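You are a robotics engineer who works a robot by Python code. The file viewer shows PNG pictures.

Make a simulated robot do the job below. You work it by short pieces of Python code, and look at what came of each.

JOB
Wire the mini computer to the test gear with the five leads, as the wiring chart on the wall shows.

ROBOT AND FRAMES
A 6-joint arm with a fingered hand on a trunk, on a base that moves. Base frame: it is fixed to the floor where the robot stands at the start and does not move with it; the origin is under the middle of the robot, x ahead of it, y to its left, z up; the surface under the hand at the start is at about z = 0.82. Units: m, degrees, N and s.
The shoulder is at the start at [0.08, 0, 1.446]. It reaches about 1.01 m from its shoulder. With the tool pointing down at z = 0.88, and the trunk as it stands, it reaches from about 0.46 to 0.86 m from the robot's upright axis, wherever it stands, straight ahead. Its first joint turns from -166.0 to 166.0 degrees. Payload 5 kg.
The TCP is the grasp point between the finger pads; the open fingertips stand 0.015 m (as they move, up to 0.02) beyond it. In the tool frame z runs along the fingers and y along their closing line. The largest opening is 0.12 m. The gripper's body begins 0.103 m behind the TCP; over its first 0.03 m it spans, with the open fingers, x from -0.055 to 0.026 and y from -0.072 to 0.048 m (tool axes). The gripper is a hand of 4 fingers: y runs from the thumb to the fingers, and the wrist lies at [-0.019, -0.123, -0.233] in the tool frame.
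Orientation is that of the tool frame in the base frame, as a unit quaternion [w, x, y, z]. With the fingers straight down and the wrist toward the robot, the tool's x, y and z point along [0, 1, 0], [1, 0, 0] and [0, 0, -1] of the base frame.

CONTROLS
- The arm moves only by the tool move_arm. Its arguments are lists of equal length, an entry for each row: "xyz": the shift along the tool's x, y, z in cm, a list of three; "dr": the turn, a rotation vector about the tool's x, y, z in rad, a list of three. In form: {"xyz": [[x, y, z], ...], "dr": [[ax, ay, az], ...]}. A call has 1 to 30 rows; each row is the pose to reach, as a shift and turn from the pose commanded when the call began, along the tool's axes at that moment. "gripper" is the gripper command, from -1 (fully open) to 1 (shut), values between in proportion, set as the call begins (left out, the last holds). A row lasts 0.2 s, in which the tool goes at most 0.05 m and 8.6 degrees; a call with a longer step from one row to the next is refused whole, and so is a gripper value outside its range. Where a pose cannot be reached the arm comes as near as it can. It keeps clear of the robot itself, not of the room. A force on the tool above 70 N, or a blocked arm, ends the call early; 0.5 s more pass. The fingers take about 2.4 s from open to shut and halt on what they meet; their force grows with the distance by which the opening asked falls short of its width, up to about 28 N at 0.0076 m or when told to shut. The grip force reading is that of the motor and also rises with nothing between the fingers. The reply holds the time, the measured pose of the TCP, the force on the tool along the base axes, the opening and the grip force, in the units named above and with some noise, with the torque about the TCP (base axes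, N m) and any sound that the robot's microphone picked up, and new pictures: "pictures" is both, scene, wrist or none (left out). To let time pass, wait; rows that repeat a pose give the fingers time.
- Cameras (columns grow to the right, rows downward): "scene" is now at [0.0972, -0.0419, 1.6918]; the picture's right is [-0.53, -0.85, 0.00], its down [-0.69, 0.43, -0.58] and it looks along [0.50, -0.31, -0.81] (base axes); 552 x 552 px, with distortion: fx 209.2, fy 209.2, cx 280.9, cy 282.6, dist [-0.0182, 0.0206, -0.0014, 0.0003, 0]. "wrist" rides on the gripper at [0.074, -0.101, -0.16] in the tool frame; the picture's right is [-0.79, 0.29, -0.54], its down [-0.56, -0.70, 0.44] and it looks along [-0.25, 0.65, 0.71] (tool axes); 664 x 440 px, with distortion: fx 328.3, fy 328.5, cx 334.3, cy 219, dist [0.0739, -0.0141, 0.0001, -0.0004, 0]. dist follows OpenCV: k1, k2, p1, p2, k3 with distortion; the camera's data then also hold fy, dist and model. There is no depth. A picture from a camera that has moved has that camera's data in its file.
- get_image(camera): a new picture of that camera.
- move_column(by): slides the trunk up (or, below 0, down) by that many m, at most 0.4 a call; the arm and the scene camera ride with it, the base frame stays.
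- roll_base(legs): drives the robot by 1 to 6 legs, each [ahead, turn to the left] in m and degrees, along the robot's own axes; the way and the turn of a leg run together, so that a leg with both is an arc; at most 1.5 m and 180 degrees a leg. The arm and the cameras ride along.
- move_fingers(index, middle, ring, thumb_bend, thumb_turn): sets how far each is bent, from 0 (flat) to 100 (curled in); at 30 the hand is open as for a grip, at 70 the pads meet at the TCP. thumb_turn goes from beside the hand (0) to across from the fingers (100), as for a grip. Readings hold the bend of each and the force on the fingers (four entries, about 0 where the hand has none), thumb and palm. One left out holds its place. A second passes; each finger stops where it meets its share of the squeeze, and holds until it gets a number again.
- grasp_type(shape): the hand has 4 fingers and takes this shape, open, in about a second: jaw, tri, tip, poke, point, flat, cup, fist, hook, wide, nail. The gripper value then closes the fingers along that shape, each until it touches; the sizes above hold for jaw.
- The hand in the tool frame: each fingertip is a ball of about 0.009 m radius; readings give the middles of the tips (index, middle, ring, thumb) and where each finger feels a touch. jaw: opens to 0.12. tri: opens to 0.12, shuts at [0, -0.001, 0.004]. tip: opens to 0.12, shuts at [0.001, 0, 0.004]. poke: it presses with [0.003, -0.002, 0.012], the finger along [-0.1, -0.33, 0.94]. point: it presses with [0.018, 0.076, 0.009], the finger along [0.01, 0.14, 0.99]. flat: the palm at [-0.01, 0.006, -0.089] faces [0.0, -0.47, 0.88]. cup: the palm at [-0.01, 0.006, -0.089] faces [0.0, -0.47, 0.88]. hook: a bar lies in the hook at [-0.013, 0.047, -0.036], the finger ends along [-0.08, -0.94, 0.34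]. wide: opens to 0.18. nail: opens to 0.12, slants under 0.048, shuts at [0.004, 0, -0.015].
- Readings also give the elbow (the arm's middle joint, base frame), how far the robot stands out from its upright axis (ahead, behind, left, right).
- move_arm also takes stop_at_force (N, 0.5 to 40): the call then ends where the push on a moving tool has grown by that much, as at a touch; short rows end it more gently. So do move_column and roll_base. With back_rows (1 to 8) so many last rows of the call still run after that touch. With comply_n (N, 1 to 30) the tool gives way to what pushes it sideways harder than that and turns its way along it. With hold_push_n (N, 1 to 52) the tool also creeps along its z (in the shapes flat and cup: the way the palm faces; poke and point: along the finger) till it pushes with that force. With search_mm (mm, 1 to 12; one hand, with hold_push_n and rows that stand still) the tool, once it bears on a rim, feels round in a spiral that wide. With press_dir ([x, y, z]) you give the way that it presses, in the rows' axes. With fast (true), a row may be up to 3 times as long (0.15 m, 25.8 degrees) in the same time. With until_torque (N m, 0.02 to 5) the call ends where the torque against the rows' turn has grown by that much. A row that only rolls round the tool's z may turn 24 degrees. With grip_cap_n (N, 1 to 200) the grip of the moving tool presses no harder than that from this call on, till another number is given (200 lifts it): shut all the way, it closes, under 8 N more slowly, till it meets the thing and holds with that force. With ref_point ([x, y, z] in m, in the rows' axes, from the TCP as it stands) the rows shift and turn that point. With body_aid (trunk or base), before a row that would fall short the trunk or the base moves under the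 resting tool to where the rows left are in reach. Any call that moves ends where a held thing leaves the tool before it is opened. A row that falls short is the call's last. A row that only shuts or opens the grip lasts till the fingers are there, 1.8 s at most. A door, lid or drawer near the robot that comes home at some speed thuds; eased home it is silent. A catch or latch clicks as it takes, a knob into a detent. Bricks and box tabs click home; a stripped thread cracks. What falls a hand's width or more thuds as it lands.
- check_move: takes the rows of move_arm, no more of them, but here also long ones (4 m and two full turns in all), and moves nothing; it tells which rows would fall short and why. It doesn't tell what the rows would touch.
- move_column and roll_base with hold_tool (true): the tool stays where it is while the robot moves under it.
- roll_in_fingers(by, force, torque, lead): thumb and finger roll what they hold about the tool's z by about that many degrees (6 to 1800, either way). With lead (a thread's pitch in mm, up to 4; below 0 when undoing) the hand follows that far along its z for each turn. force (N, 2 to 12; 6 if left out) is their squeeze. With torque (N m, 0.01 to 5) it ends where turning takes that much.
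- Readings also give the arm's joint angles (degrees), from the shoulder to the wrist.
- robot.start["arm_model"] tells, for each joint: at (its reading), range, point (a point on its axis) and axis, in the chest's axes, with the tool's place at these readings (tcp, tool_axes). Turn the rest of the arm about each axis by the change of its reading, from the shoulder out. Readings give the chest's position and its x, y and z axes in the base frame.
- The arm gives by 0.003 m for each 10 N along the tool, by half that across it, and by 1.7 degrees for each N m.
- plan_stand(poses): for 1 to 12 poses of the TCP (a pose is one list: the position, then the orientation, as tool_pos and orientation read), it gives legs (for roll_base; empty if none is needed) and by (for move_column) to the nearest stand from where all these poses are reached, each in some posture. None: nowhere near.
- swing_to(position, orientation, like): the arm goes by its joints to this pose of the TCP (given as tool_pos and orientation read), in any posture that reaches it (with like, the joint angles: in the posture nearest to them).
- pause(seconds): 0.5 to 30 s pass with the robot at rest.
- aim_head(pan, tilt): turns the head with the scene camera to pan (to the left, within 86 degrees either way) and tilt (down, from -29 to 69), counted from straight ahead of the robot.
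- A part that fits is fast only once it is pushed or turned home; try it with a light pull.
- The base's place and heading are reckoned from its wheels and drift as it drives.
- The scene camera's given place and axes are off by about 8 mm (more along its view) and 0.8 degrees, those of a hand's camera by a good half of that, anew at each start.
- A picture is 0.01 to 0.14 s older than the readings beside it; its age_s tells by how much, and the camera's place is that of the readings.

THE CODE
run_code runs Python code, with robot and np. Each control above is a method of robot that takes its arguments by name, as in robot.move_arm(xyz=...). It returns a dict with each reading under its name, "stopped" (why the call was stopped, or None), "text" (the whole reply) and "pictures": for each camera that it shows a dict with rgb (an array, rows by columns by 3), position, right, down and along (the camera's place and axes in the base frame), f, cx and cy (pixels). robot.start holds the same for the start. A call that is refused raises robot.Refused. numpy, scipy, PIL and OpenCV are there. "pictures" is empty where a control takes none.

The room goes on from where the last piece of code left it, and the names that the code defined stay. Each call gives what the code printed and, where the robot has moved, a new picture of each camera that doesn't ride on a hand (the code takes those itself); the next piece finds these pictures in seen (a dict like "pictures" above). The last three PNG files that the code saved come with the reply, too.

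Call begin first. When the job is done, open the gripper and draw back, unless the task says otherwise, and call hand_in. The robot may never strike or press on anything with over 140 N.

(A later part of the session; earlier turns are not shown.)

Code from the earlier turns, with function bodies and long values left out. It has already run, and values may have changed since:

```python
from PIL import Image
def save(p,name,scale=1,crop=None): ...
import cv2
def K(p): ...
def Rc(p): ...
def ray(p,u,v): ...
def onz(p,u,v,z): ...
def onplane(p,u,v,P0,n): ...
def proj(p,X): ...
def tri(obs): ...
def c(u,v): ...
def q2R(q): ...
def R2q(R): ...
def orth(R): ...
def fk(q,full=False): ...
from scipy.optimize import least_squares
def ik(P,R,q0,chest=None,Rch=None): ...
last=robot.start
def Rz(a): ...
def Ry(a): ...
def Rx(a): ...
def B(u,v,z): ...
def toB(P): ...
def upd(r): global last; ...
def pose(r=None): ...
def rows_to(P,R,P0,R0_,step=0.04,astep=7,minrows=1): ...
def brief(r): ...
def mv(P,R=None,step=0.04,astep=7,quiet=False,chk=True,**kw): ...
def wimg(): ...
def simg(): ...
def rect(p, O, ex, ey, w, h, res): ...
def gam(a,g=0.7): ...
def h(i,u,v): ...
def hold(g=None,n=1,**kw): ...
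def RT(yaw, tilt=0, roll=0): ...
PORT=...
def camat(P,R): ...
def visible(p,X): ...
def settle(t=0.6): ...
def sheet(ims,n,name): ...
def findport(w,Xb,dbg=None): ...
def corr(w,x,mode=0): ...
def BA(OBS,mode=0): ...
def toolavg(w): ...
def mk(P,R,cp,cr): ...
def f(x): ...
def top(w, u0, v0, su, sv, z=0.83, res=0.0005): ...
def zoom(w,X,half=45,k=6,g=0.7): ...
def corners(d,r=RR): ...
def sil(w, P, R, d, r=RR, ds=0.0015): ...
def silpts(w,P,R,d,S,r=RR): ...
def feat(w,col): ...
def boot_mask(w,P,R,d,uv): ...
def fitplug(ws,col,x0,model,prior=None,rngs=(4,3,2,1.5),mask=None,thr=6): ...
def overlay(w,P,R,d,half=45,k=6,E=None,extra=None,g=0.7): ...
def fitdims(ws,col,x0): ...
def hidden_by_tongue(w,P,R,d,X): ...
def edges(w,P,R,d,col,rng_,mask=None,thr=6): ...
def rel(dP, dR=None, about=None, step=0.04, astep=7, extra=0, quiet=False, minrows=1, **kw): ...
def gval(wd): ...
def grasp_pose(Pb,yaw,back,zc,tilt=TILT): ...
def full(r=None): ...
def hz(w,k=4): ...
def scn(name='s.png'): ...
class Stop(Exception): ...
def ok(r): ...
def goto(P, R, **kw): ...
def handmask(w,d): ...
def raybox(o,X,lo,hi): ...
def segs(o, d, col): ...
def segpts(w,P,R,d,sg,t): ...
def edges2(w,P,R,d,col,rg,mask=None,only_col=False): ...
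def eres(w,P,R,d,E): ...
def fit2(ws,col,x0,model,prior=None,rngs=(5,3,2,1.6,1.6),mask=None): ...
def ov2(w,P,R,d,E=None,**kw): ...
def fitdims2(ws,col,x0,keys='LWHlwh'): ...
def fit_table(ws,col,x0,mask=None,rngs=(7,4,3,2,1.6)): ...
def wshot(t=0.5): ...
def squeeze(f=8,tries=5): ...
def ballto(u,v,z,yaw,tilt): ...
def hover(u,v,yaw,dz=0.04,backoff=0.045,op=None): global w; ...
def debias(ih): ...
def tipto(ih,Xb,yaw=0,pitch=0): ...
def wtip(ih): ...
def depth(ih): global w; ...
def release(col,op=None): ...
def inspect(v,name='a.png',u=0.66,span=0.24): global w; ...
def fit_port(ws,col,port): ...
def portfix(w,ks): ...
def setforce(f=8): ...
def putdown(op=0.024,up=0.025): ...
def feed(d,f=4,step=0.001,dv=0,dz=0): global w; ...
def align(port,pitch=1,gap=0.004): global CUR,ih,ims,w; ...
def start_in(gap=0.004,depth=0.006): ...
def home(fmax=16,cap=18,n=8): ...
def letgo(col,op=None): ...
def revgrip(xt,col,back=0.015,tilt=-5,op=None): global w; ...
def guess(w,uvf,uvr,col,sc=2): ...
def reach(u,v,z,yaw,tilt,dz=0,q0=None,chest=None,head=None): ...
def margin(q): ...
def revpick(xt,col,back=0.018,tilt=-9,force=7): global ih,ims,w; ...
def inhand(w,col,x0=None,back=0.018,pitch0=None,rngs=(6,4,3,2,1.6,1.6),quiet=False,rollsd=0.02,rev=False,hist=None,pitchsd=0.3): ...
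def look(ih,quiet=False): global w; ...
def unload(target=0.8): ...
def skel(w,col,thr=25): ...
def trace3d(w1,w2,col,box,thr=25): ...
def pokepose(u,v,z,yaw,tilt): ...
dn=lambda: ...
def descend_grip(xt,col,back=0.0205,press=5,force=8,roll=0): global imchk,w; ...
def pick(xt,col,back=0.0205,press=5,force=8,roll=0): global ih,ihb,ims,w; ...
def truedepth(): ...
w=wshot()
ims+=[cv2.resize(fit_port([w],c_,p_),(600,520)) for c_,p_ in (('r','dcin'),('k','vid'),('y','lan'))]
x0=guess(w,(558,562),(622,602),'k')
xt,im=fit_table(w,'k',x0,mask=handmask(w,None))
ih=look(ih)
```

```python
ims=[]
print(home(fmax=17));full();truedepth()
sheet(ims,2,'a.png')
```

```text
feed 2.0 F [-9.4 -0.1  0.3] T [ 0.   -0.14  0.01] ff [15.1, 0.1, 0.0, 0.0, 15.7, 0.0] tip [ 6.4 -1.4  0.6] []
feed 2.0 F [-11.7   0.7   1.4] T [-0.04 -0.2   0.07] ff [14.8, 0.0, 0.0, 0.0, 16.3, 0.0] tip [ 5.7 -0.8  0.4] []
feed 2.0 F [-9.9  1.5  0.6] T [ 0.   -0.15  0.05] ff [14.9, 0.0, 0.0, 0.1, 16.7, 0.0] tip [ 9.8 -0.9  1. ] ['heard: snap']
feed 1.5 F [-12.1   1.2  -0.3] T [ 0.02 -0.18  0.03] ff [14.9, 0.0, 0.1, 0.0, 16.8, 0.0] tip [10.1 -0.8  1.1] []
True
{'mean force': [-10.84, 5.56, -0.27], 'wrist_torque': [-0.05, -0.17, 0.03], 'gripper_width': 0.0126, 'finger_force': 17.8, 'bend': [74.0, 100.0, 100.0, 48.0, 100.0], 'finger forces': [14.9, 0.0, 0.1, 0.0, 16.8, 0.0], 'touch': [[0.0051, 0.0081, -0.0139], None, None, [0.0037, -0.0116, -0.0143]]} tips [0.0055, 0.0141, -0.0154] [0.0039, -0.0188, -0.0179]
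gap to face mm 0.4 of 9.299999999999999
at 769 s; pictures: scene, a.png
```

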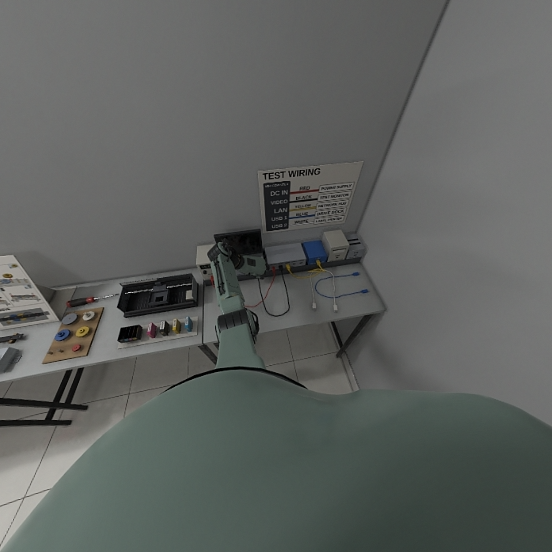

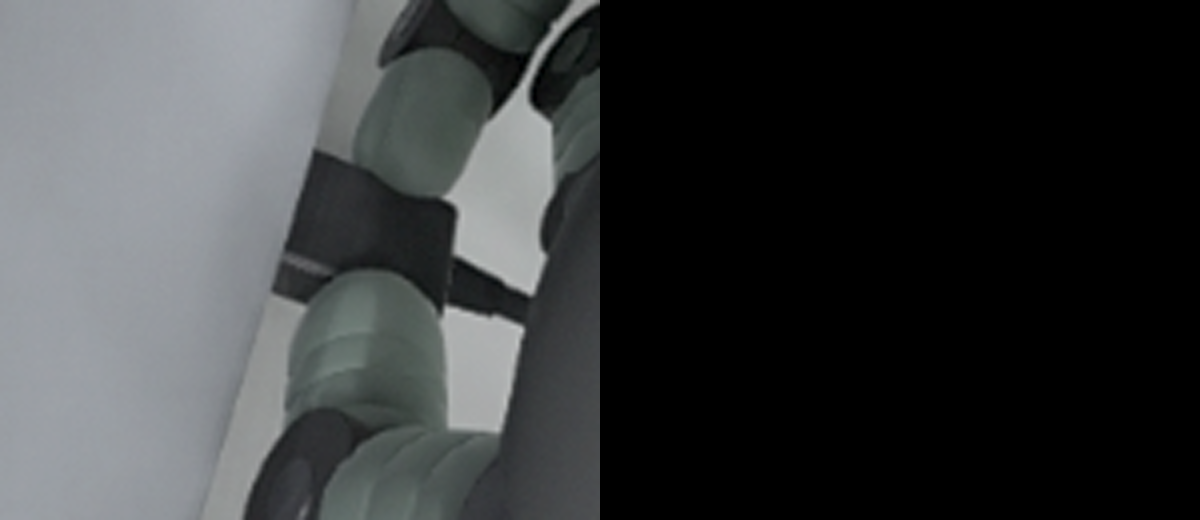

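```python
unload();letgo('k')
ok(mv(*ballto(0.68,-0.035,0.945,10,28),quiet=True));w=wshot();save(w,'a.png',2)
Image.fromarray(fit_port([w],'k','mvid')).save('b.png')
ok(mv(*ballto(0.60,-0.10,1.0,10,12),quiet=True));s=scn()
```

```text
feed -4.0 F [-6.   1.9 -0.4] T [-0.03 -0.13  0.05] ff [14.8, 0.0, 0.0, 0.1, 16.9, 0.1] tip [ 9.7 -0.6  0.3] []
feed -2.7 F [-3.3  3.1  0.2] T [-0.06 -0.08  0.1 ] ff [14.8, 0.0, 0.1, 0.0, 17.7, 0.0] tip [ 8.8 -0.1  0.5] []
feed -1.6 F [ 1.1  2.3 -1.6] T [-0.01  0.02  0.08] ff [14.6, 0.1, 0.1, 0.0, 16.9, 0.0] tip [7.9 0.2 1.6] []
{'mean force': [0.59, 0.41, -0.25], 'wrist_torque': [0.0, -0.03, -0.03], 'gripper_width': 0.028, 'finger_force': 0.0, 'bend': [71.0, 93.0, 95.0, 48.0, 100.0], 'finger forces': [0.0, 0.0, 0.0, 0.0, 0.0, 0.0]} tips [0.0038, 0.0227, -0.0149] [0.0029, -0.0239, -0.0152]
mvid gap mm -0.6 [0.4 0.5] [ 1.4 -1.7  0.8] (99, 0.5)
at 780 s; pictures: scene, a.png, b.png, s.png
```

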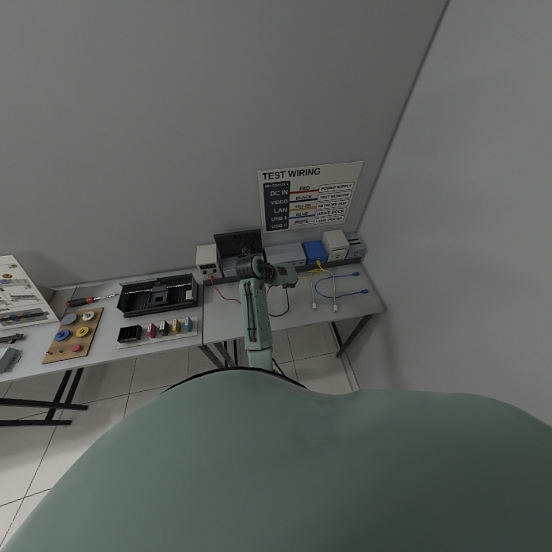

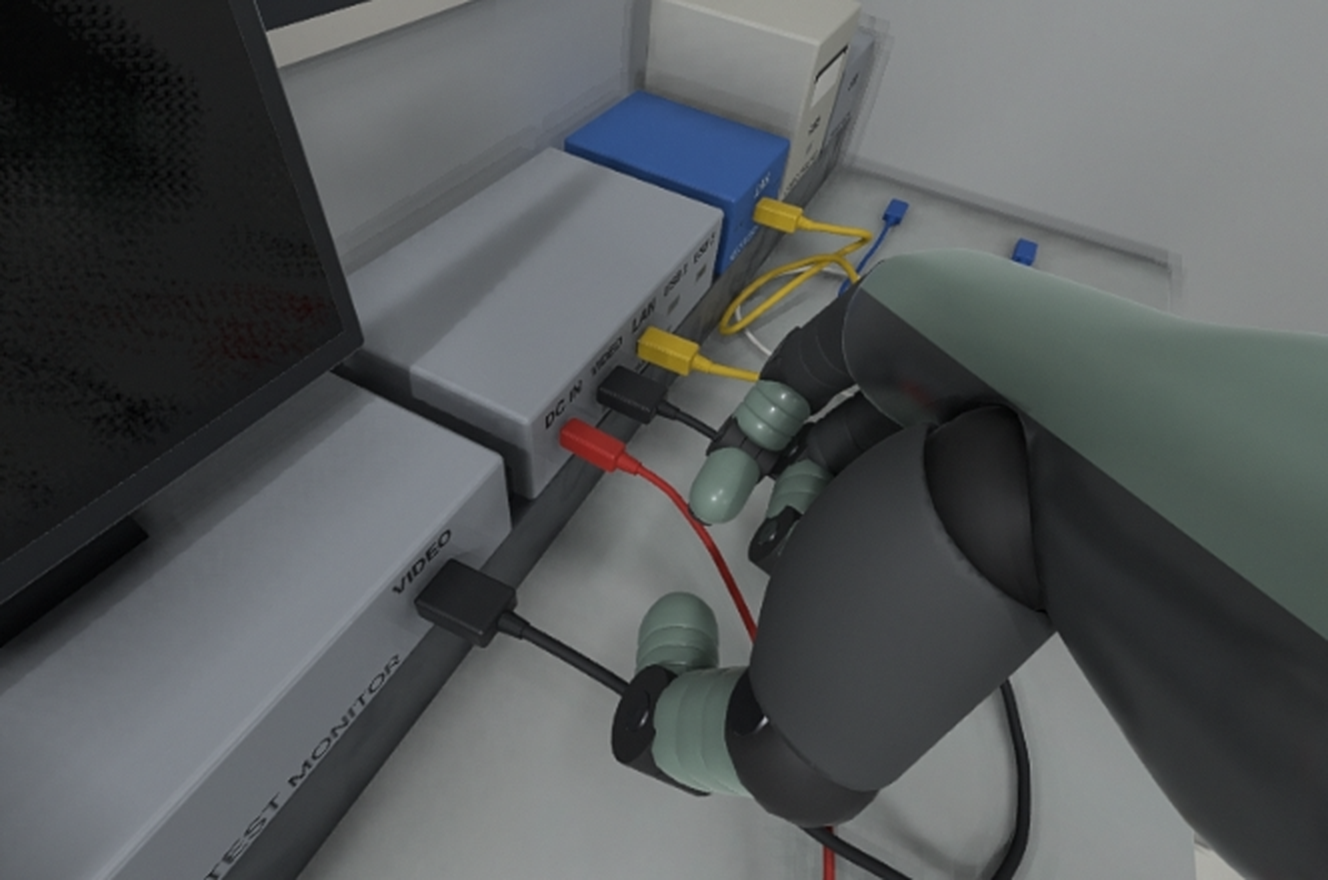

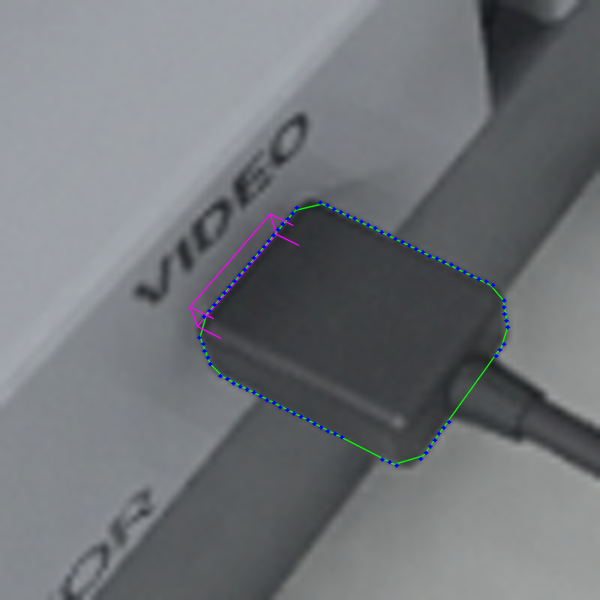

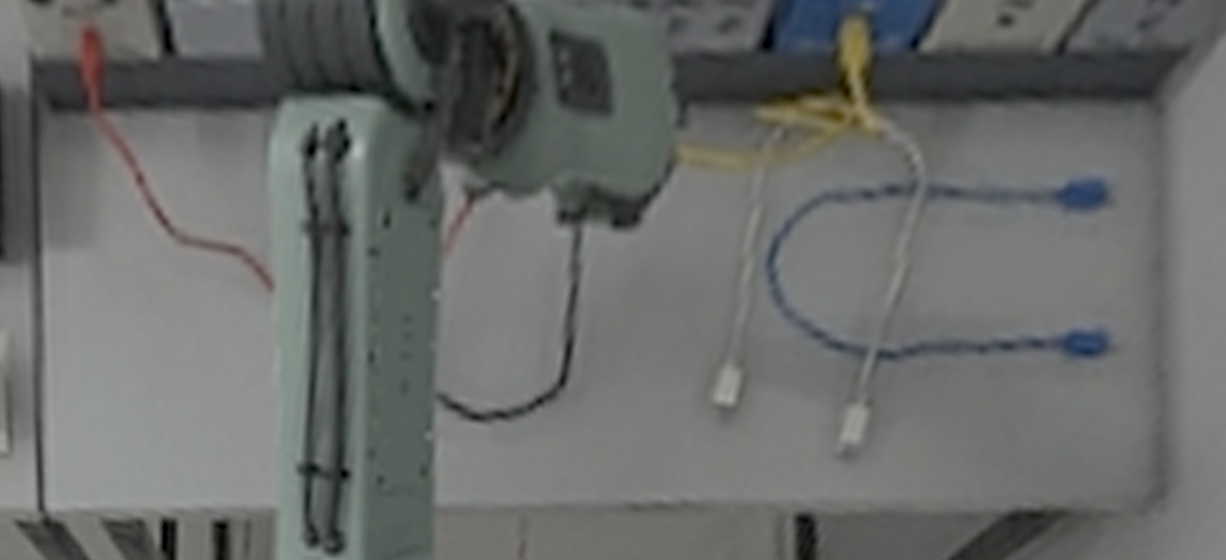

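```python
print([ (j['range']) for j in robot.start['arm_model']['joints']] if 'joints' in robot.start['arm_model'] else robot.start['arm_model'])
print(last['chest position'],last['joint angles'],{k:last[k] for k in last if 'stand' in k or 'out' in k})
for name,a in dict(whiteA=(0.545,-0.247,0.83,172,8),whiteB=(0.53,-0.338,0.83,172,8),usb2=(0.745,-0.234,0.897,0,10),prn=(0.745,-0.421,0.897,0,12),dock=(0.745,-0.5185,0.897,0,12),docktip=(0.745,-0.5185,0.897,0,25),Frev=(0.69,-0.51,0.83,90,-5),Nrev=(0.58,-0.51,0.83,90,-5),Ffw=(0.69,-0.51,0.83,-90,12),Nfw=(0.58,-0.51,0.83,-90,12),N40=(0.58,-0.48,0.83,-45,12)).items():
    for dz in (0,-0.1,-0.2,-0.3):
        q,e=reach(*a,dz=dz);print(name,dz,q.round(0),round(e,1))
```

```text
{'at': [29.31, 41.21, 0.0, 100.62, 18.0, -107.67, -18.52], 'range': [[-164.0, 164.0], [-66.0, 124.0], [0.0, 0.0], [2.0, 147.0], [-164.0, 164.0], [-115.0, 115.0], [-172.0, 172.0]], 'point': [[0.0798, 0.0002, 0.1051], [0.0799, 0.0001, 0.0001], [0.15, -0.0393, -0.0918], [0.3392, -0.1454, -0.2806], [0.4243, -0.1932, -0.219], [0.5488, -0.2631, -0.0373], [0.591, -0.2631, -0.0932]], 'axis': [[0.0001, -0.0001, -1.0], [-0.4895, -0.872, 0.0], [0.0, 0.0, 0.0], [-0.4895, -0.872, 0.0], [0.5387, -0.3024, 0.7863], [-0.2537, -0.9483, -0.1908], [0.6019, -0.0003, -0.7986]], 'slides': [False, False, False, False, False, False, False], 'tcp': [0.6718, -0.2438, -0.2703], 'tool_axes': [[0.0001, 1.0, -0.0004], [1.0, -0.0001, 0.0001], [0.0001, -0.0004, -1.0]]}
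[0.0002, -0.0001, 1.4435] [24.2, 13.2, 0.0, 109.4, -34.1, -99.8, 67.9] {"joints allow a turn about the tool's z of": [20.0, -160.0], 'stands out': [0.597, 0.296, 0.338, 0.387]}
whiteA 0 [  60.   53.    0.   12.   27.  -90. -124.] 6.9
whiteA -0.1 [  60.   43.    0.   48.   30. -115. -111.] 0.0
whiteA -0.2 [  60.   64.    0.   17.   30. -115. -114.] 43.9
whiteA -0.3 [  65.   39.    0.   80.   52. -115.  -85.] 113.7
whiteB 0 [  67.   54.    0.   12.   24.  -88. -130.] 32.9
whiteB -0.1 [  67.   61.    0.   12.   25. -101. -126.] 5.6
whiteB -0.2 [  67.   64.    0.   20.   27. -115. -120.] 13.8
whiteB -0.3 [  67.   80.    0.    2.   26. -115. -120.] 27.1
usb2 0 [ 34.  39.   0.  50. -35. -73.  86.] 0.0
usb2 -0.1 [ 34.  39.   0.  66. -34. -87.  76.] 0.0
usb2 -0.2 [ 34.  44.   0.  75. -34. -98.  69.] 0.0
usb2 -0.3 [  34.   51.    0.   79.  -36. -107.   62.] 0.0
prn 0 [ 50.  58.   0.  12. -38. -45.  86.] 10.8
prn -0.1 [ 50.  52.   0.  42. -29. -67.  71.] 0.0
prn -0.2 [ 50.  54.   0.  55. -27. -81.  63.] 0.0
prn -0.3 [ 50.  60.   0.  60. -27. -90.  58.] 0.0
dock 0 [ 58.  58.   0.  12. -36. -36.  80.] 49.1
dock -0.1 [ 57.  66.   0.  12. -31. -47.  74.] 18.1
dock -0.2 [ 57.  72.   0.  16. -27. -60.  67.] 0.0
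dock -0.3 [ 57.  72.   0.  33. -24. -75.  59.] 0.0
docktip 0 [ 59.  56.   0.  12. -34. -27.  85.] 33.0
docktip -0.1 [ 59.  59.   0.  23. -23. -44.  73.] 0.0
docktip -0.2 [ 59.  56.   0.  46. -18. -62.  64.] 0.0
docktip -0.3 [ 59.  61.   0.  53. -17. -74.  60.] 0.0
Frev 0 [ 68.  54.   0.  12.  37. -31. -72.] 63.0
Frev -0.1 [ 69.  62.   0.  12.  32. -43. -66.] 28.0
Frev -0.2 [ 69.  70.   0.  12.  29. -54. -61.] 5.1
Frev -0.3 [ 69.  68.   0.  32.  25. -72. -51.] 0.0
Nrev 0 [ 76.  53.   0.  12.  39. -42. -80.] 16.0
Nrev -0.1 [ 76.  47.   0.  41.  30. -65. -64.] 0.0
Nrev -0.2 [ 76.  47.   0.  58.  27. -80. -55.] 0.0
Nrev -0.3 [ 76.  52.   0.  65.  27. -91. -50.] 0.0
Ffw 0 [ 56.  57.   0.  12. -27. -67. 153.] 137.4
Ffw -0.1 [ 55.  64.   0.  12. -27. -78. 151.] 109.7
Ffw -0.2 [ 54.  71.   0.  12. -28. -88. 149.] 90.7
Ffw -0.3 [ 54.  78.   0.  12. -29. -96. 145.] 79.6
Nfw 0 [ 60.  56.   0.  12. -29. -74. 151.] 84.2
Nfw -0.1 [ 59.  63.   0.  12. -30. -86. 149.] 56.5
Nfw -0.2 [ 59.  70.   0.  12. -30. -97. 145.] 37.0
Nfw -0.3 [  58.   77.    0.   12.  -32. -106.  142.] 25.3
N40 0 [ 57.  52.   0.  12. -42. -64. 122.] 16.9
N40 -0.1 [ 56.  47.   0.  40. -39. -85. 107.] 0.0
N40 -0.2 [ 56.  47.   0.  58. -39. -98.  97.] 0.0
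N40 -0.3 [  56.   51.    0.   66.  -41. -108.   88.] 0.0
at 780 s; pictures: none, as the robot has not moved
```

```python
for name,a in dict(whiteA=(0.545,-0.247),whiteB=(0.53,-0.338)).items():
  for tilt in (12,8,4):
    for dz in (-0.02,-0.05,-0.08,-0.11,-0.14,-0.17):
        out=[]
        for z in (0.83,0.87):
            q,e=reach(*a,z,172,tilt,dz=dz,q0=[60,45,0,40,28,-100,-115]);out.append((q.round(0).tolist(),round(e,1)))
        if max(o[1] for o in out)<6: print(name,tilt,dz,out)
```

```text
whiteA 12 -0.05 [([60.0, 54.0, 0.0, 16.0, 26.0, -99.0, -118.0], np.float64(0.0)), ([60.0, 47.0, 0.0, 38.0, 28.0, -112.0, -112.0], np.float64(0.0))]
whiteA 8 -0.02 [([60.0, 54.0, 0.0, 12.0, 27.0, -93.0, -123.0], np.float64(0.6)), ([60.0, 45.0, 0.0, 37.0, 29.0, -107.0, -115.0], np.float64(0.0))]
whiteA 8 -0.05 [([60.0, 46.0, 0.0, 34.0, 28.0, -105.0, -117.0], np.float64(0.0)), ([60.0, 44.0, 0.0, 46.0, 30.0, -113.0, -112.0], np.float64(0.0))]
whiteA 4 -0.02 [([61.0, 45.0, 0.0, 32.0, 29.0, -100.0, -121.0], np.float64(0.0)), ([61.0, 41.0, 0.0, 45.0, 31.0, -108.0, -116.0], np.float64(0.0))]
whiteA 4 -0.05 [([61.0, 42.0, 0.0, 43.0, 30.0, -106.0, -117.0], np.float64(0.0)), ([61.0, 41.0, 0.0, 52.0, 32.0, -113.0, -113.0], np.float64(0.0))]
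whiteB 12 -0.14 [([66.0, 64.0, 0.0, 12.0, 24.0, -106.0, -122.0], np.float64(4.2)), ([66.0, 62.0, 0.0, 23.0, 25.0, -115.0, -118.0], np.float64(1.8))]
whiteB 8 -0.11 [([67.0, 62.0, 0.0, 12.0, 25.0, -102.0, -126.0], np.float64(3.3)), ([67.0, 57.0, 0.0, 30.0, 27.0, -114.0, -120.0], np.float64(0.0))]
whiteB 4 -0.08 [([68.0, 60.0, 0.0, 12.0, 26.0, -97.0, -129.0], np.float64(3.3)), ([68.0, 54.0, 0.0, 31.0, 28.0, -110.0, -123.0], np.float64(0.0))]
whiteB 4 -0.11 [([68.0, 55.0, 0.0, 27.0, 27.0, -108.0, -124.0], np.float64(0.0)), ([68.0, 53.0, 0.0, 37.0, 29.0, -115.0, -120.0], np.float64(2.5))]
at 780 s; pictures: none, as the robot has not moved
```

```python
POS=dict(whiteA=(0.545,-0.247,0.83,172,12),whiteAup=(0.545,-0.247,0.88,172,12),whiteB=(0.53,-0.338,0.83,172,12),whiteBup=(0.53,-0.338,0.88,172,12),usb1=(0.745,-0.199,0.897,0,25),usb2=(0.745,-0.234,0.897,0,10),prn=(0.745,-0.421,0.897,0,12),dock=(0.745,-0.5185,0.897,0,10),Frev=(0.69,-0.51,0.83,90,-5),Nrev=(0.58,-0.51,0.83,90,-5),Nfw=(0.58,-0.51,0.83,-90,12),mid0=(0.55,-0.45,0.83,0,12),mid180=(0.55,-0.45,0.83,180,-5))
for du,dv,hd in ((0.10,-0.10,-50),(0.15,-0.10,-50),(0.14,-0.14,-60)):
    print('base',du,dv)
    for name,a in POS.items():
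        best=[]
        for dz in (0.05,0,-0.05,-0.1,-0.15,-0.2):
            ch=B(du,dv,1.4435+dz)
            q,e=reach(*a,chest=ch,head=hd,q0=[0,35,0,60,28 if a[3]>45 else -28,-90,np.clip(70-a[3],-160,160)])
            best.append(f'{dz}:'+('x' if e>0.5 else str(int(margin(q)))))
        print('  ',name,best)
```

```text
base 0.1 -0.1
   whiteA ['0.05:8', '0:0', '-0.05:x', '-0.1:x', '-0.15:x', '-0.2:x']
   whiteAup ['0.05:0', '0:x', '-0.05:x', '-0.1:x', '-0.15:x', '-0.2:x']
   whiteB ['0.05:7', '0:x', '-0.05:x', '-0.1:x', '-0.15:x', '-0.2:x']
   whiteBup ['0.05:x', '0:x', '-0.05:x', '-0.1:x', '-0.15:x', '-0.2:x']
   usb1 ['0.05:37', '0:30', '-0.05:24', '-0.1:18', '-0.15:12', '-0.2:7']
   usb2 ['0.05:28', '0:21', '-0.05:15', '-0.1:9', '-0.15:3', '-0.2:x']
   prn ['0.05:43', '0:36', '-0.05:29', '-0.1:23', '-0.15:16', '-0.2:11']
   dock ['0.05:45', '0:42', '-0.05:35', '-0.1:29', '-0.15:22', '-0.2:17']
   Frev ['0.05:40', '0:52', '-0.05:46', '-0.1:39', '-0.15:32', '-0.2:25']
   Nrev ['0.05:52', '0:45', '-0.05:37', '-0.1:30', '-0.15:23', '-0.2:16']
   Nfw ['0.05:x', '0:11', '-0.05:1', '-0.1:x', '-0.15:x', '-0.2:x']
   mid0 ['0.05:53', '0:45', '-0.05:38', '-0.1:30', '-0.15:22', '-0.2:15']
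   mid180 ['0.05:15', '0:5', '-0.05:x', '-0.1:x', '-0.15:x', '-0.2:x']
base 0.15 -0.1
   whiteA ['0.05:4', '0:x', '-0.05:x', '-0.1:x', '-0.15:x', '-0.2:x']
   whiteAup ['0.05:x', '0:x', '-0.05:x', '-0.1:x', '-0.15:x', '-0.2:x']
   whiteB ['0.05:2', '0:x', '-0.05:x', '-0.1:x', '-0.15:x', '-0.2:x']
   whiteBup ['0.05:x', '0:x', '-0.05:x', '-0.1:x', '-0.15:x', '-0.2:x']
   usb1 ['0.05:35', '0:28', '-0.05:22', '-0.1:16', '-0.15:10', '-0.2:4']
   usb2 ['0.05:25', '0:18', '-0.05:12', '-0.1:6', '-0.15:0', '-0.2:x']
   prn ['0.05:41', '0:34', '-0.05:27', '-0.1:20', '-0.15:14', '-0.2:8']
   dock ['0.05:47', '0:39', '-0.05:33', '-0.1:26', '-0.15:19', '-0.2:13']
   Frev ['0.05:51', '0:49', '-0.05:42', '-0.1:35', '-0.15:28', '-0.2:21']
   Nrev ['0.05:48', '0:41', '-0.05:34', '-0.1:27', '-0.15:20', '-0.2:13']
   Nfw ['0.05:15', '0:4', '-0.05:x', '-0.1:x', '-0.15:x', '-0.2:x']
   mid0 ['0.05:50', '0:41', '-0.05:34', '-0.1:27', '-0.15:20', '-0.2:15']
   mid180 ['0.05:8', '0:x', '-0.05:x', '-0.1:x', '-0.15:x', '-0.2:x']
base 0.14 -0.14
   whiteA ['0.05:7', '0:0', '-0.05:x', '-0.1:x', '-0.15:x', '-0.2:x']
   whiteAup ['0.05:0', '0:x', '-0.05:x', '-0.1:x', '-0.15:x', '-0.2:x']
   whiteB ['0.05:3', '0:x', '-0.05:x', '-0.1:x', '-0.15:x', '-0.2:x']
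   whiteBup ['0.05:x', '0:x', '-0.05:x', '-0.1:x', '-0.15:x', '-0.2:x']
   usb1 ['0.05:31', '0:25', '-0.05:19', '-0.1:13', '-0.15:7', '-0.2:2']
   usb2 ['0.05:22', '0:16', '-0.05:10', '-0.1:4', '-0.15:x', '-0.2:x']
   prn ['0.05:37', '0:30', '-0.05:24', '-0.1:17', '-0.15:11', '-0.2:5']
   dock ['0.05:43', '0:36', '-0.05:29', '-0.1:23', '-0.15:17', '-0.2:11']
   Frev ['0.05:57', '0:50', '-0.05:43', '-0.1:35', '-0.15:28', '-0.2:21']
   Nrev ['0.05:50', '0:43', '-0.05:35', '-0.1:28', '-0.15:21', '-0.2:13']
   Nfw ['0.05:10', '0:1', '-0.05:x', '-0.1:x', '-0.15:x', '-0.2:x']
   mid0 ['0.05:49', '0:40', '-0.05:32', '-0.1:25', '-0.15:19', '-0.2:12']
   mid180 ['0.05:7', '0:0', '-0.05:x', '-0.1:x', '-0.15:x', '-0.2:x']
at 780 s; pictures: none, as the robot has not moved
```

```python
print([k for k in last.keys()])
REF=[]
for a in ((0.60,-0.22,0.97,60,25),(0.58,-0.30,0.97,75,20),(0.62,-0.28,0.96,35,25)):
    ok(mv(*ballto(*a),quiet=True));w=wshot();REF.append(w);print(last['joint angles'],portfix(w,['usb1','usb2','prn','dock']))
sheet([r_['rgb'] for r_ in REF],2,'a.png')
```

```text
['stopped', 'text', 'clock', 'tool_pos', 'orientation', 'force', 'wrist_torque', 'gripper_width', 'finger_force', 'shape', 'bend', 'finger forces', 'fingertips', 'joint angles', 'elbow', "joints allow a turn about the tool's z of", 'trunk travel left (down, up)', 'robot x, y, heading', 'stands out', 'chest position', 'chest axes', 'head pan, tilt', 'pictures']
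[59.7, 13.8, 0.0, 99.4, 25.5, -77.4, 3.0] {'usb1': array([0.7, 1.1]), 'usb2': array([1. , 1.3])}
[68.8, 23.6, 0.0, 86.6, 33.7, -85.4, -20.9] {'usb1': array([-1.2,  1.1]), 'usb2': array([-0.9,  1.1])}
[57.2, 14.6, 0.0, 97.2, 7.6, -68.7, 27.8] {'usb1': array([0.1, 2.3]), 'usb2': array([0.4, 2.3]), 'prn': array([-0.3,  1. ]), 'dock': array([-1.6,  1. ])}
at 786 s; pictures: scene, a.png
```

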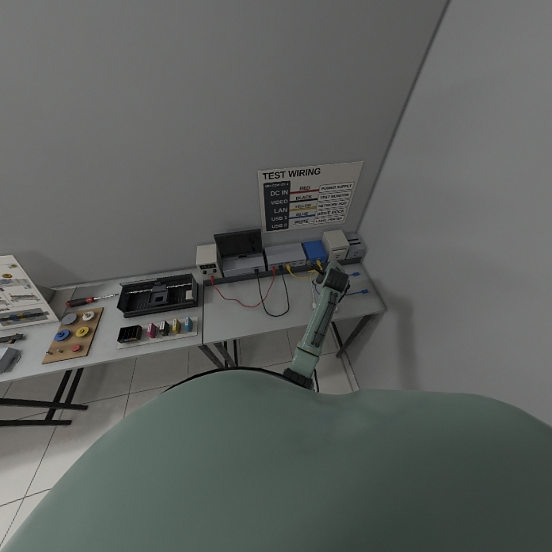

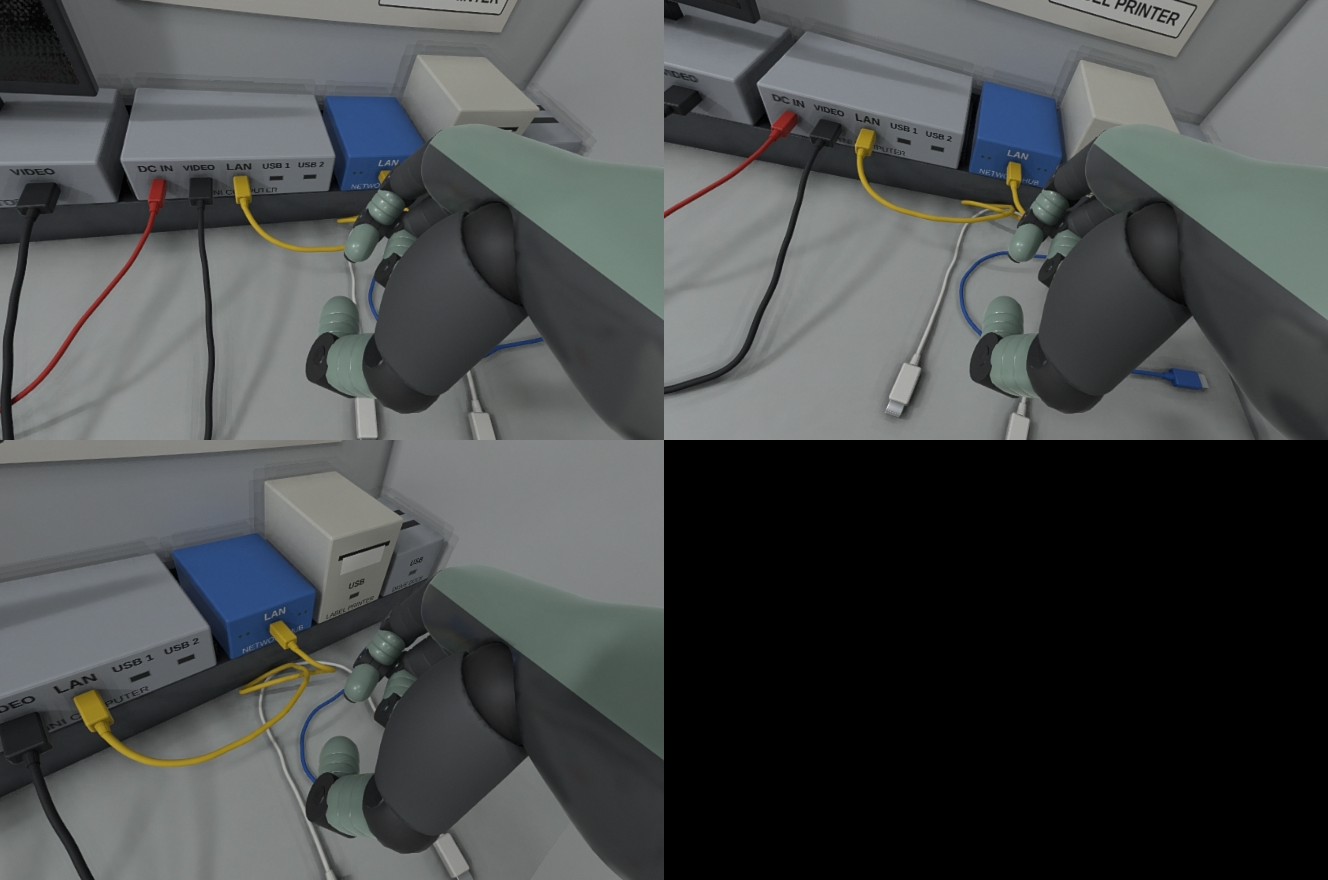

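```python
print(last['trunk travel left (down, up)'],last['robot x, y, heading'],last['head pan, tilt'])
ok(mv(*ballto(0.62,-0.26,0.98,45,20),quiet=True))
up=min(0.06,last['trunk travel left (down, up)'][1])
if up>0.005:
    r=upd(robot.move_column(by=up,hold_tool=True));brief(r)
r=upd(robot.roll_base(legs=[[0,-66.5]],hold_tool=True));brief(r);print(last['robot x, y, heading'],last['stands out'])
```

```text
[-0.723, 0.117] [0.0012, -0.0007, -0.1] [-31.9, 54.3]
t 788.7 B [ 0.6213 -0.2583  0.9647] F [-0.4  0.1 -0.3] w 0.028 ff 0.0 q [56.0, 14.5, 0.0, 92.4, 9.6, -67.1, 17.0] 
t 798.8 B [ 0.624  -0.253   0.9649] F [ 1.1  0.4 -1.3] w 0.028 ff 0.1 q [-21.0, 10.7, 0.0, 97.6, 1.9, -67.2, 27.9] 
[0.0023, -0.0012, -66.0] [0.696, 0.296, 0.338, 0.338]
at 799 s; pictures: scene
```

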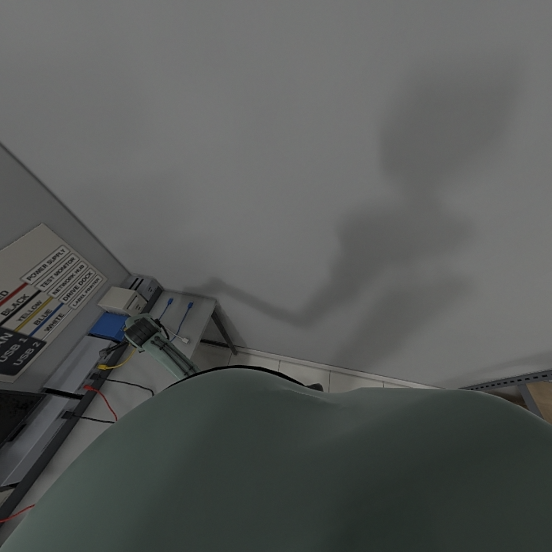

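```python
r=upd(robot.roll_base(legs=[[0.135,0]],hold_tool=True));brief(r);print(last['robot x, y, heading'],toB(last['chest position']))
r=upd(robot.aim_head(pan=30,tilt=62))
NEW=[]
for a in ((0.62,-0.28,0.96,35,25),(0.60,-0.22,0.97,60,25),(0.58,-0.30,0.97,75,20)):
    ok(mv(*ballto(*a),quiet=True));w=wshot();NEW.append(w);print(last['joint angles'],portfix(w,['usb1','usb2','prn','dock']))
NEW=[NEW[1],NEW[2],NEW[0]]
sheet([r_['rgb'] for r_ in NEW],2,'a.png')
```

```text
t 802.1 B [ 0.6215 -0.252   0.9655] F [0.1 0.1 0.5] w 0.028 ff 0.0 q [-29.5, -6.2, 0.0, 117.3, -4.1, -70.2, 36.4] 
[0.0569, -0.1237, -65.8] [ 0.0948 -0.0925  1.5015]
[-27.2, -8.3, 0.0, 113.7, -6.2, -62.1, 46.6] {'prn': array([ 0.2, -3.7])}
[-24.3, -9.5, 0.0, 117.2, 14.3, -66.5, 17.7] {}
[-7.7, -2.3, 0.0, 111.2, 29.4, -79.2, -12.9] {}
at 808 s; pictures: scene, a.png
```

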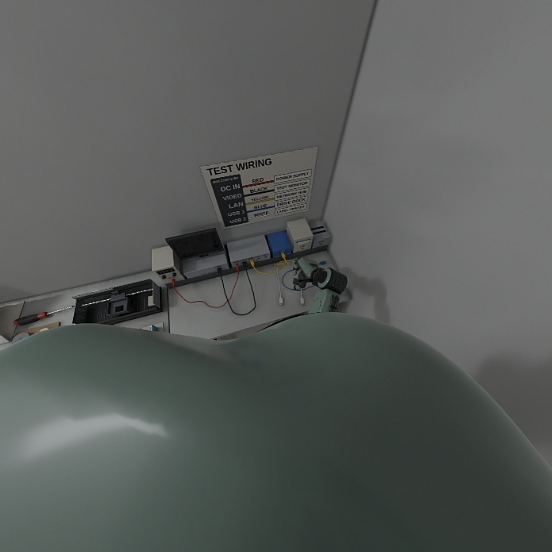

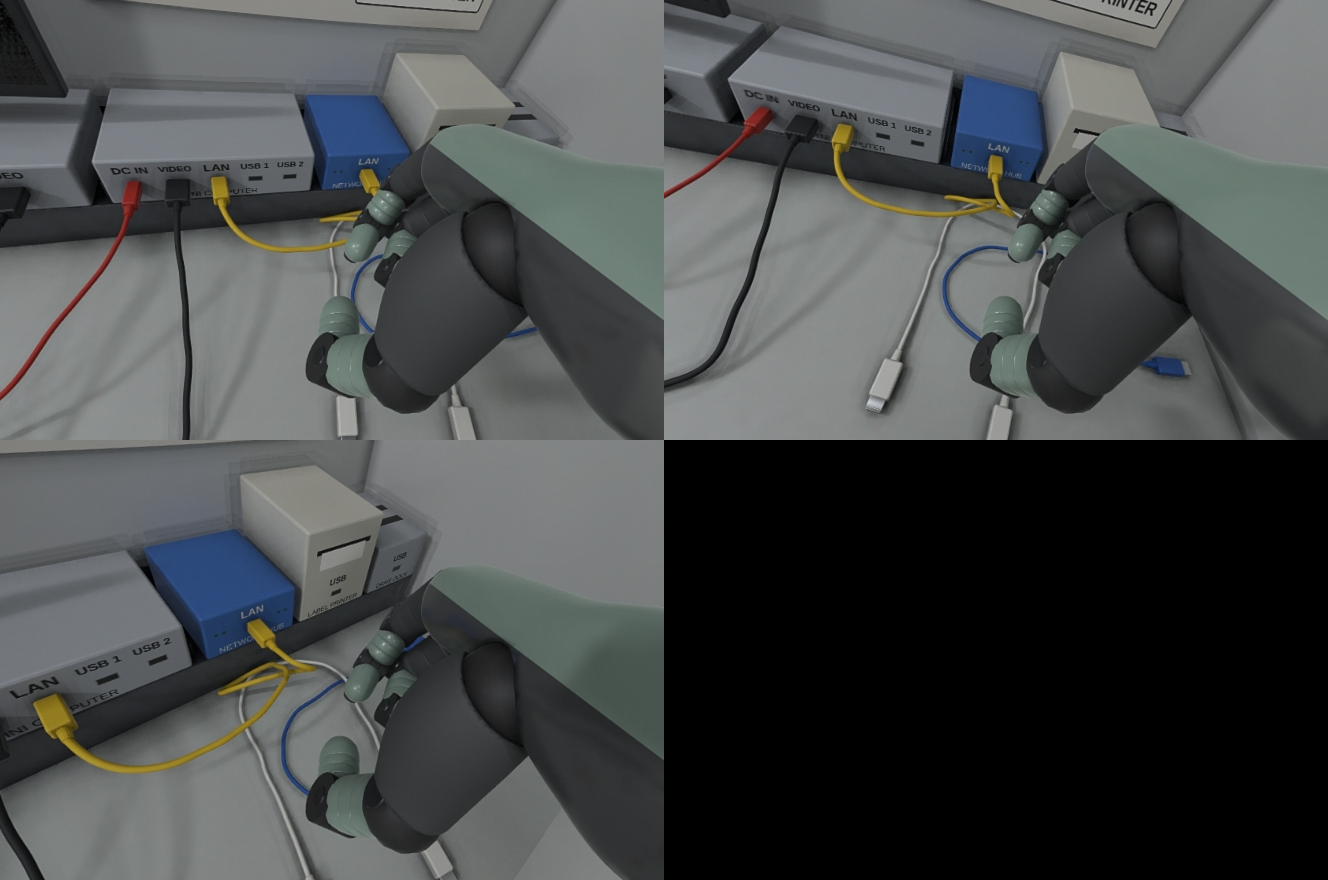

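```python
def xf(c_,x):
    R=Rz(np.degrees(x[3]));c2=dict(c_);c2['position']=R@np.array(c_['position'])+x[:3]
    for k in ('right','down','along'): c2[k]=R@np.array(c_[k])
    return c2
UF=0.7626
LM=[(PORT[k][1],0.909) for k in ('mvid','dcin','vid','lan','usb1','usb2','hub','prn','dock')]+[(PORT[k][1],0.895) for k in ('usb1','usb2','prn','dock')]
def patch(c_,v,z,Wd,Hh,res=0.0004):
    return rect(c_,B(UF,v+Wd/2,z+Hh/2),B(0,-1,0),[0,0,-1],Wd+1e-6,Hh+1e-6,res).astype('f4').mean(2)
def match(x,srch):
    obs=[]
    for i,(a,b) in enumerate(zip(REF,NEW)):
        b2=xf(b,x)
        for v,z in LM:
            X=B(UF,v,z)
            if not(visible(a,X) and visible(b2,X)): continue
            T=patch(a,v,z,0.032,0.014);S=patch(b2,v,z,0.032+2*srch[0],0.014+2*srch[1])
            m=cv2.matchTemplate(S,T,cv2.TM_CCOEFF_NORMED);_,mx,_,(px,py)=cv2.minMaxLoc(m)
            if mx<0.8 or px in(0,m.shape[1]-1) or py in (0,m.shape[0]-1): continue
            sx=px+0.5*(m[py,px-1]-m[py,px+1])/(m[py,px-1]-2*mx+m[py,px+1]);sy=py+0.5*(m[py-1,px]-m[py+1,px])/(m[py-1,px]-2*mx+m[py+1,px])
            Xn=B(UF,v+srch[0]-sx*0.0004,z+srch[1]-sy*0.0004)
            obs.append((i,X,proj(b2,Xn)[0],mx))
    return obs
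x=np.zeros(4)
for srch in ((0.028,0.012),(0.004,0.004),(0.002,0.002)):
    obs=match(x,srch)
    def f(y):
        return np.concatenate([proj(xf(NEW[i],y[:4]+np.r_[y[4+3*i:7+3*i],0]),X)[0]-uv for i,X,uv,_ in obs]+[y[4:]/0.0006*0.4])
    r=least_squares(f,np.r_[x,np.zeros(9)],loss='soft_l1',f_scale=0.5,x_scale='jac');x=r.x[:4]
    print(len(obs),toB(x[:3])*1000,np.degrees(x[3]),np.sqrt(np.mean(r.fun**2)),(r.x[4:]*1000).round(1))
print([(i,round(toB(X)[1],3),round(mx,2)) for i,X,uv,mx in obs])
for b in NEW: print(portfix(xf(b,x),['usb1','usb2','prn','dock']))
```

```text
22 [ 1.5013 -0.3863 -0.0043] -1.455020022226347 0.1460706732556519 [ 0.1  0.7 -0.5  0.2 -0.6  0.  -0.3 -0.1  0.5]
26 [1.695  0.8472 0.0691] -1.5475488933417672 0.14500941636812847 [ 0.1  0.7 -0.6  0.2 -0.6 -0.  -0.4 -0.   0.6]
26 [1.7144 0.9333 0.0676] -1.554024823409458 0.14379813210438186 [ 0.1  0.7 -0.5  0.2 -0.6 -0.  -0.4 -0.   0.6]
[(0, np.float64(-0.094), 0.97), (0, np.float64(-0.129), 0.94), (0, np.float64(-0.164), 0.97), (0, np.float64(-0.199), 0.92), (0, np.float64(-0.234), 0.95), (0, np.float64(-0.318), 0.96), (0, np.float64(-0.199), 1.0), (0, np.float64(-0.234), 0.99), (1, np.float64(-0.094), 0.95), (1, np.float64(-0.129), 0.94), (1, np.float64(-0.164), 0.97), (1, np.float64(-0.199), 0.93), (1, np.float64(-0.234), 0.95), (1, np.float64(-0.318), 0.98), (1, np.float64(-0.199), 1.0), (1, np.float64(-0.234), 1.0), (2, np.float64(-0.164), 0.98), (2, np.float64(-0.199), 0.96), (2, np.float64(-0.234), 0.94), (2, np.float64(-0.318), 0.98), (2, np.float64(-0.421), 0.95), (2, np.float64(-0.518), 0.9), (2, np.float64(-0.199), 0.99), (2, np.float64(-0.234), 0.99), (2, np.float64(-0.421), 0.99), (2, np.float64(-0.518), 0.99)]
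{'usb1': array([0.1, 1.9]), 'usb2': array([0.3, 1.8])}
{'usb1': array([-0.6,  0.8]), 'usb2': array([-0.4,  0.7])}
{'usb1': array([0.3, 2.1]), 'usb2': array([0.6, 2. ]), 'prn': array([0.2, 0.8]), 'dock': array([-0.9,  0.8])}
at 808 s; pictures: none, as the robot has not moved
```

```python
COR=x.copy()
def upd(r):
    global last
    if not r.get('_cor'):
        R=Rz(np.degrees(COR[3]));t=COR[:3]
        for k in ('tool_pos','chest position','elbow'):
            if k in r: r[k]=(R@np.array(r[k])+t).tolist()
        r['orientation']=list(R2q(R@q2R(r['orientation'])))
        r['chest axes']=(np.array(r['chest axes'])@R.T).tolist()
        r['_cor']=True
    last=r;return r
def wimg(): return xf(robot.get_image(camera='wrist')['pictures']['wrist'],COR)
def simg(): return xf(robot.get_image(camera='scene')['pictures']['scene'],COR)
w=wshot();print(toB(w['P']),toB(pose()[0]),toB(w['raw']['position']),toB(w['position']),portfix(w,['usb1','usb2','prn','dock']))
q,e=ik(*pose(),last['joint angles']);print(q,last['joint angles'],e)
ok(mv(*ballto(0.57,-0.25,0.92,110,12),quiet=True,gripper=gval(0.027)));w=wshot();W1=w;print(last['joint angles'])
ok(mv(*ballto(0.585,-0.25,0.89,150,10),quiet=True));w=wshot();W2=w;print(last['joint angles'],toB(last['elbow']))
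save(W1,'a.png',2);save(W2,'b.png',2);s=scn()
```

```text
[ 0.5739 -0.3146  0.9548] [ 0.5741 -0.3145  0.9549] [ 0.4812 -0.2728  1.1308] [ 0.4798 -0.2694  1.1311] {'usb1': array([-0.5,  0.7]), 'usb2': array([-0.3,  0.7])}
[ -7.6598  -2.4513   0.     111.2493  29.3809 -79.0848 -13.0134] [-7.7, -2.3, 0.0, 111.2, 29.4, -79.2, -12.9] 2.9330288649125917e-13
[-14.7, 1.0, 0.0, 100.8, 34.9, -85.3, -44.9]
[-17.2, 15.4, 0.0, 78.0, 38.2, -100.3, -81.0] [ 0.2734 -0.2231  1.1181]
at 813 s; pictures: scene, a.png, b.png, s.png
```

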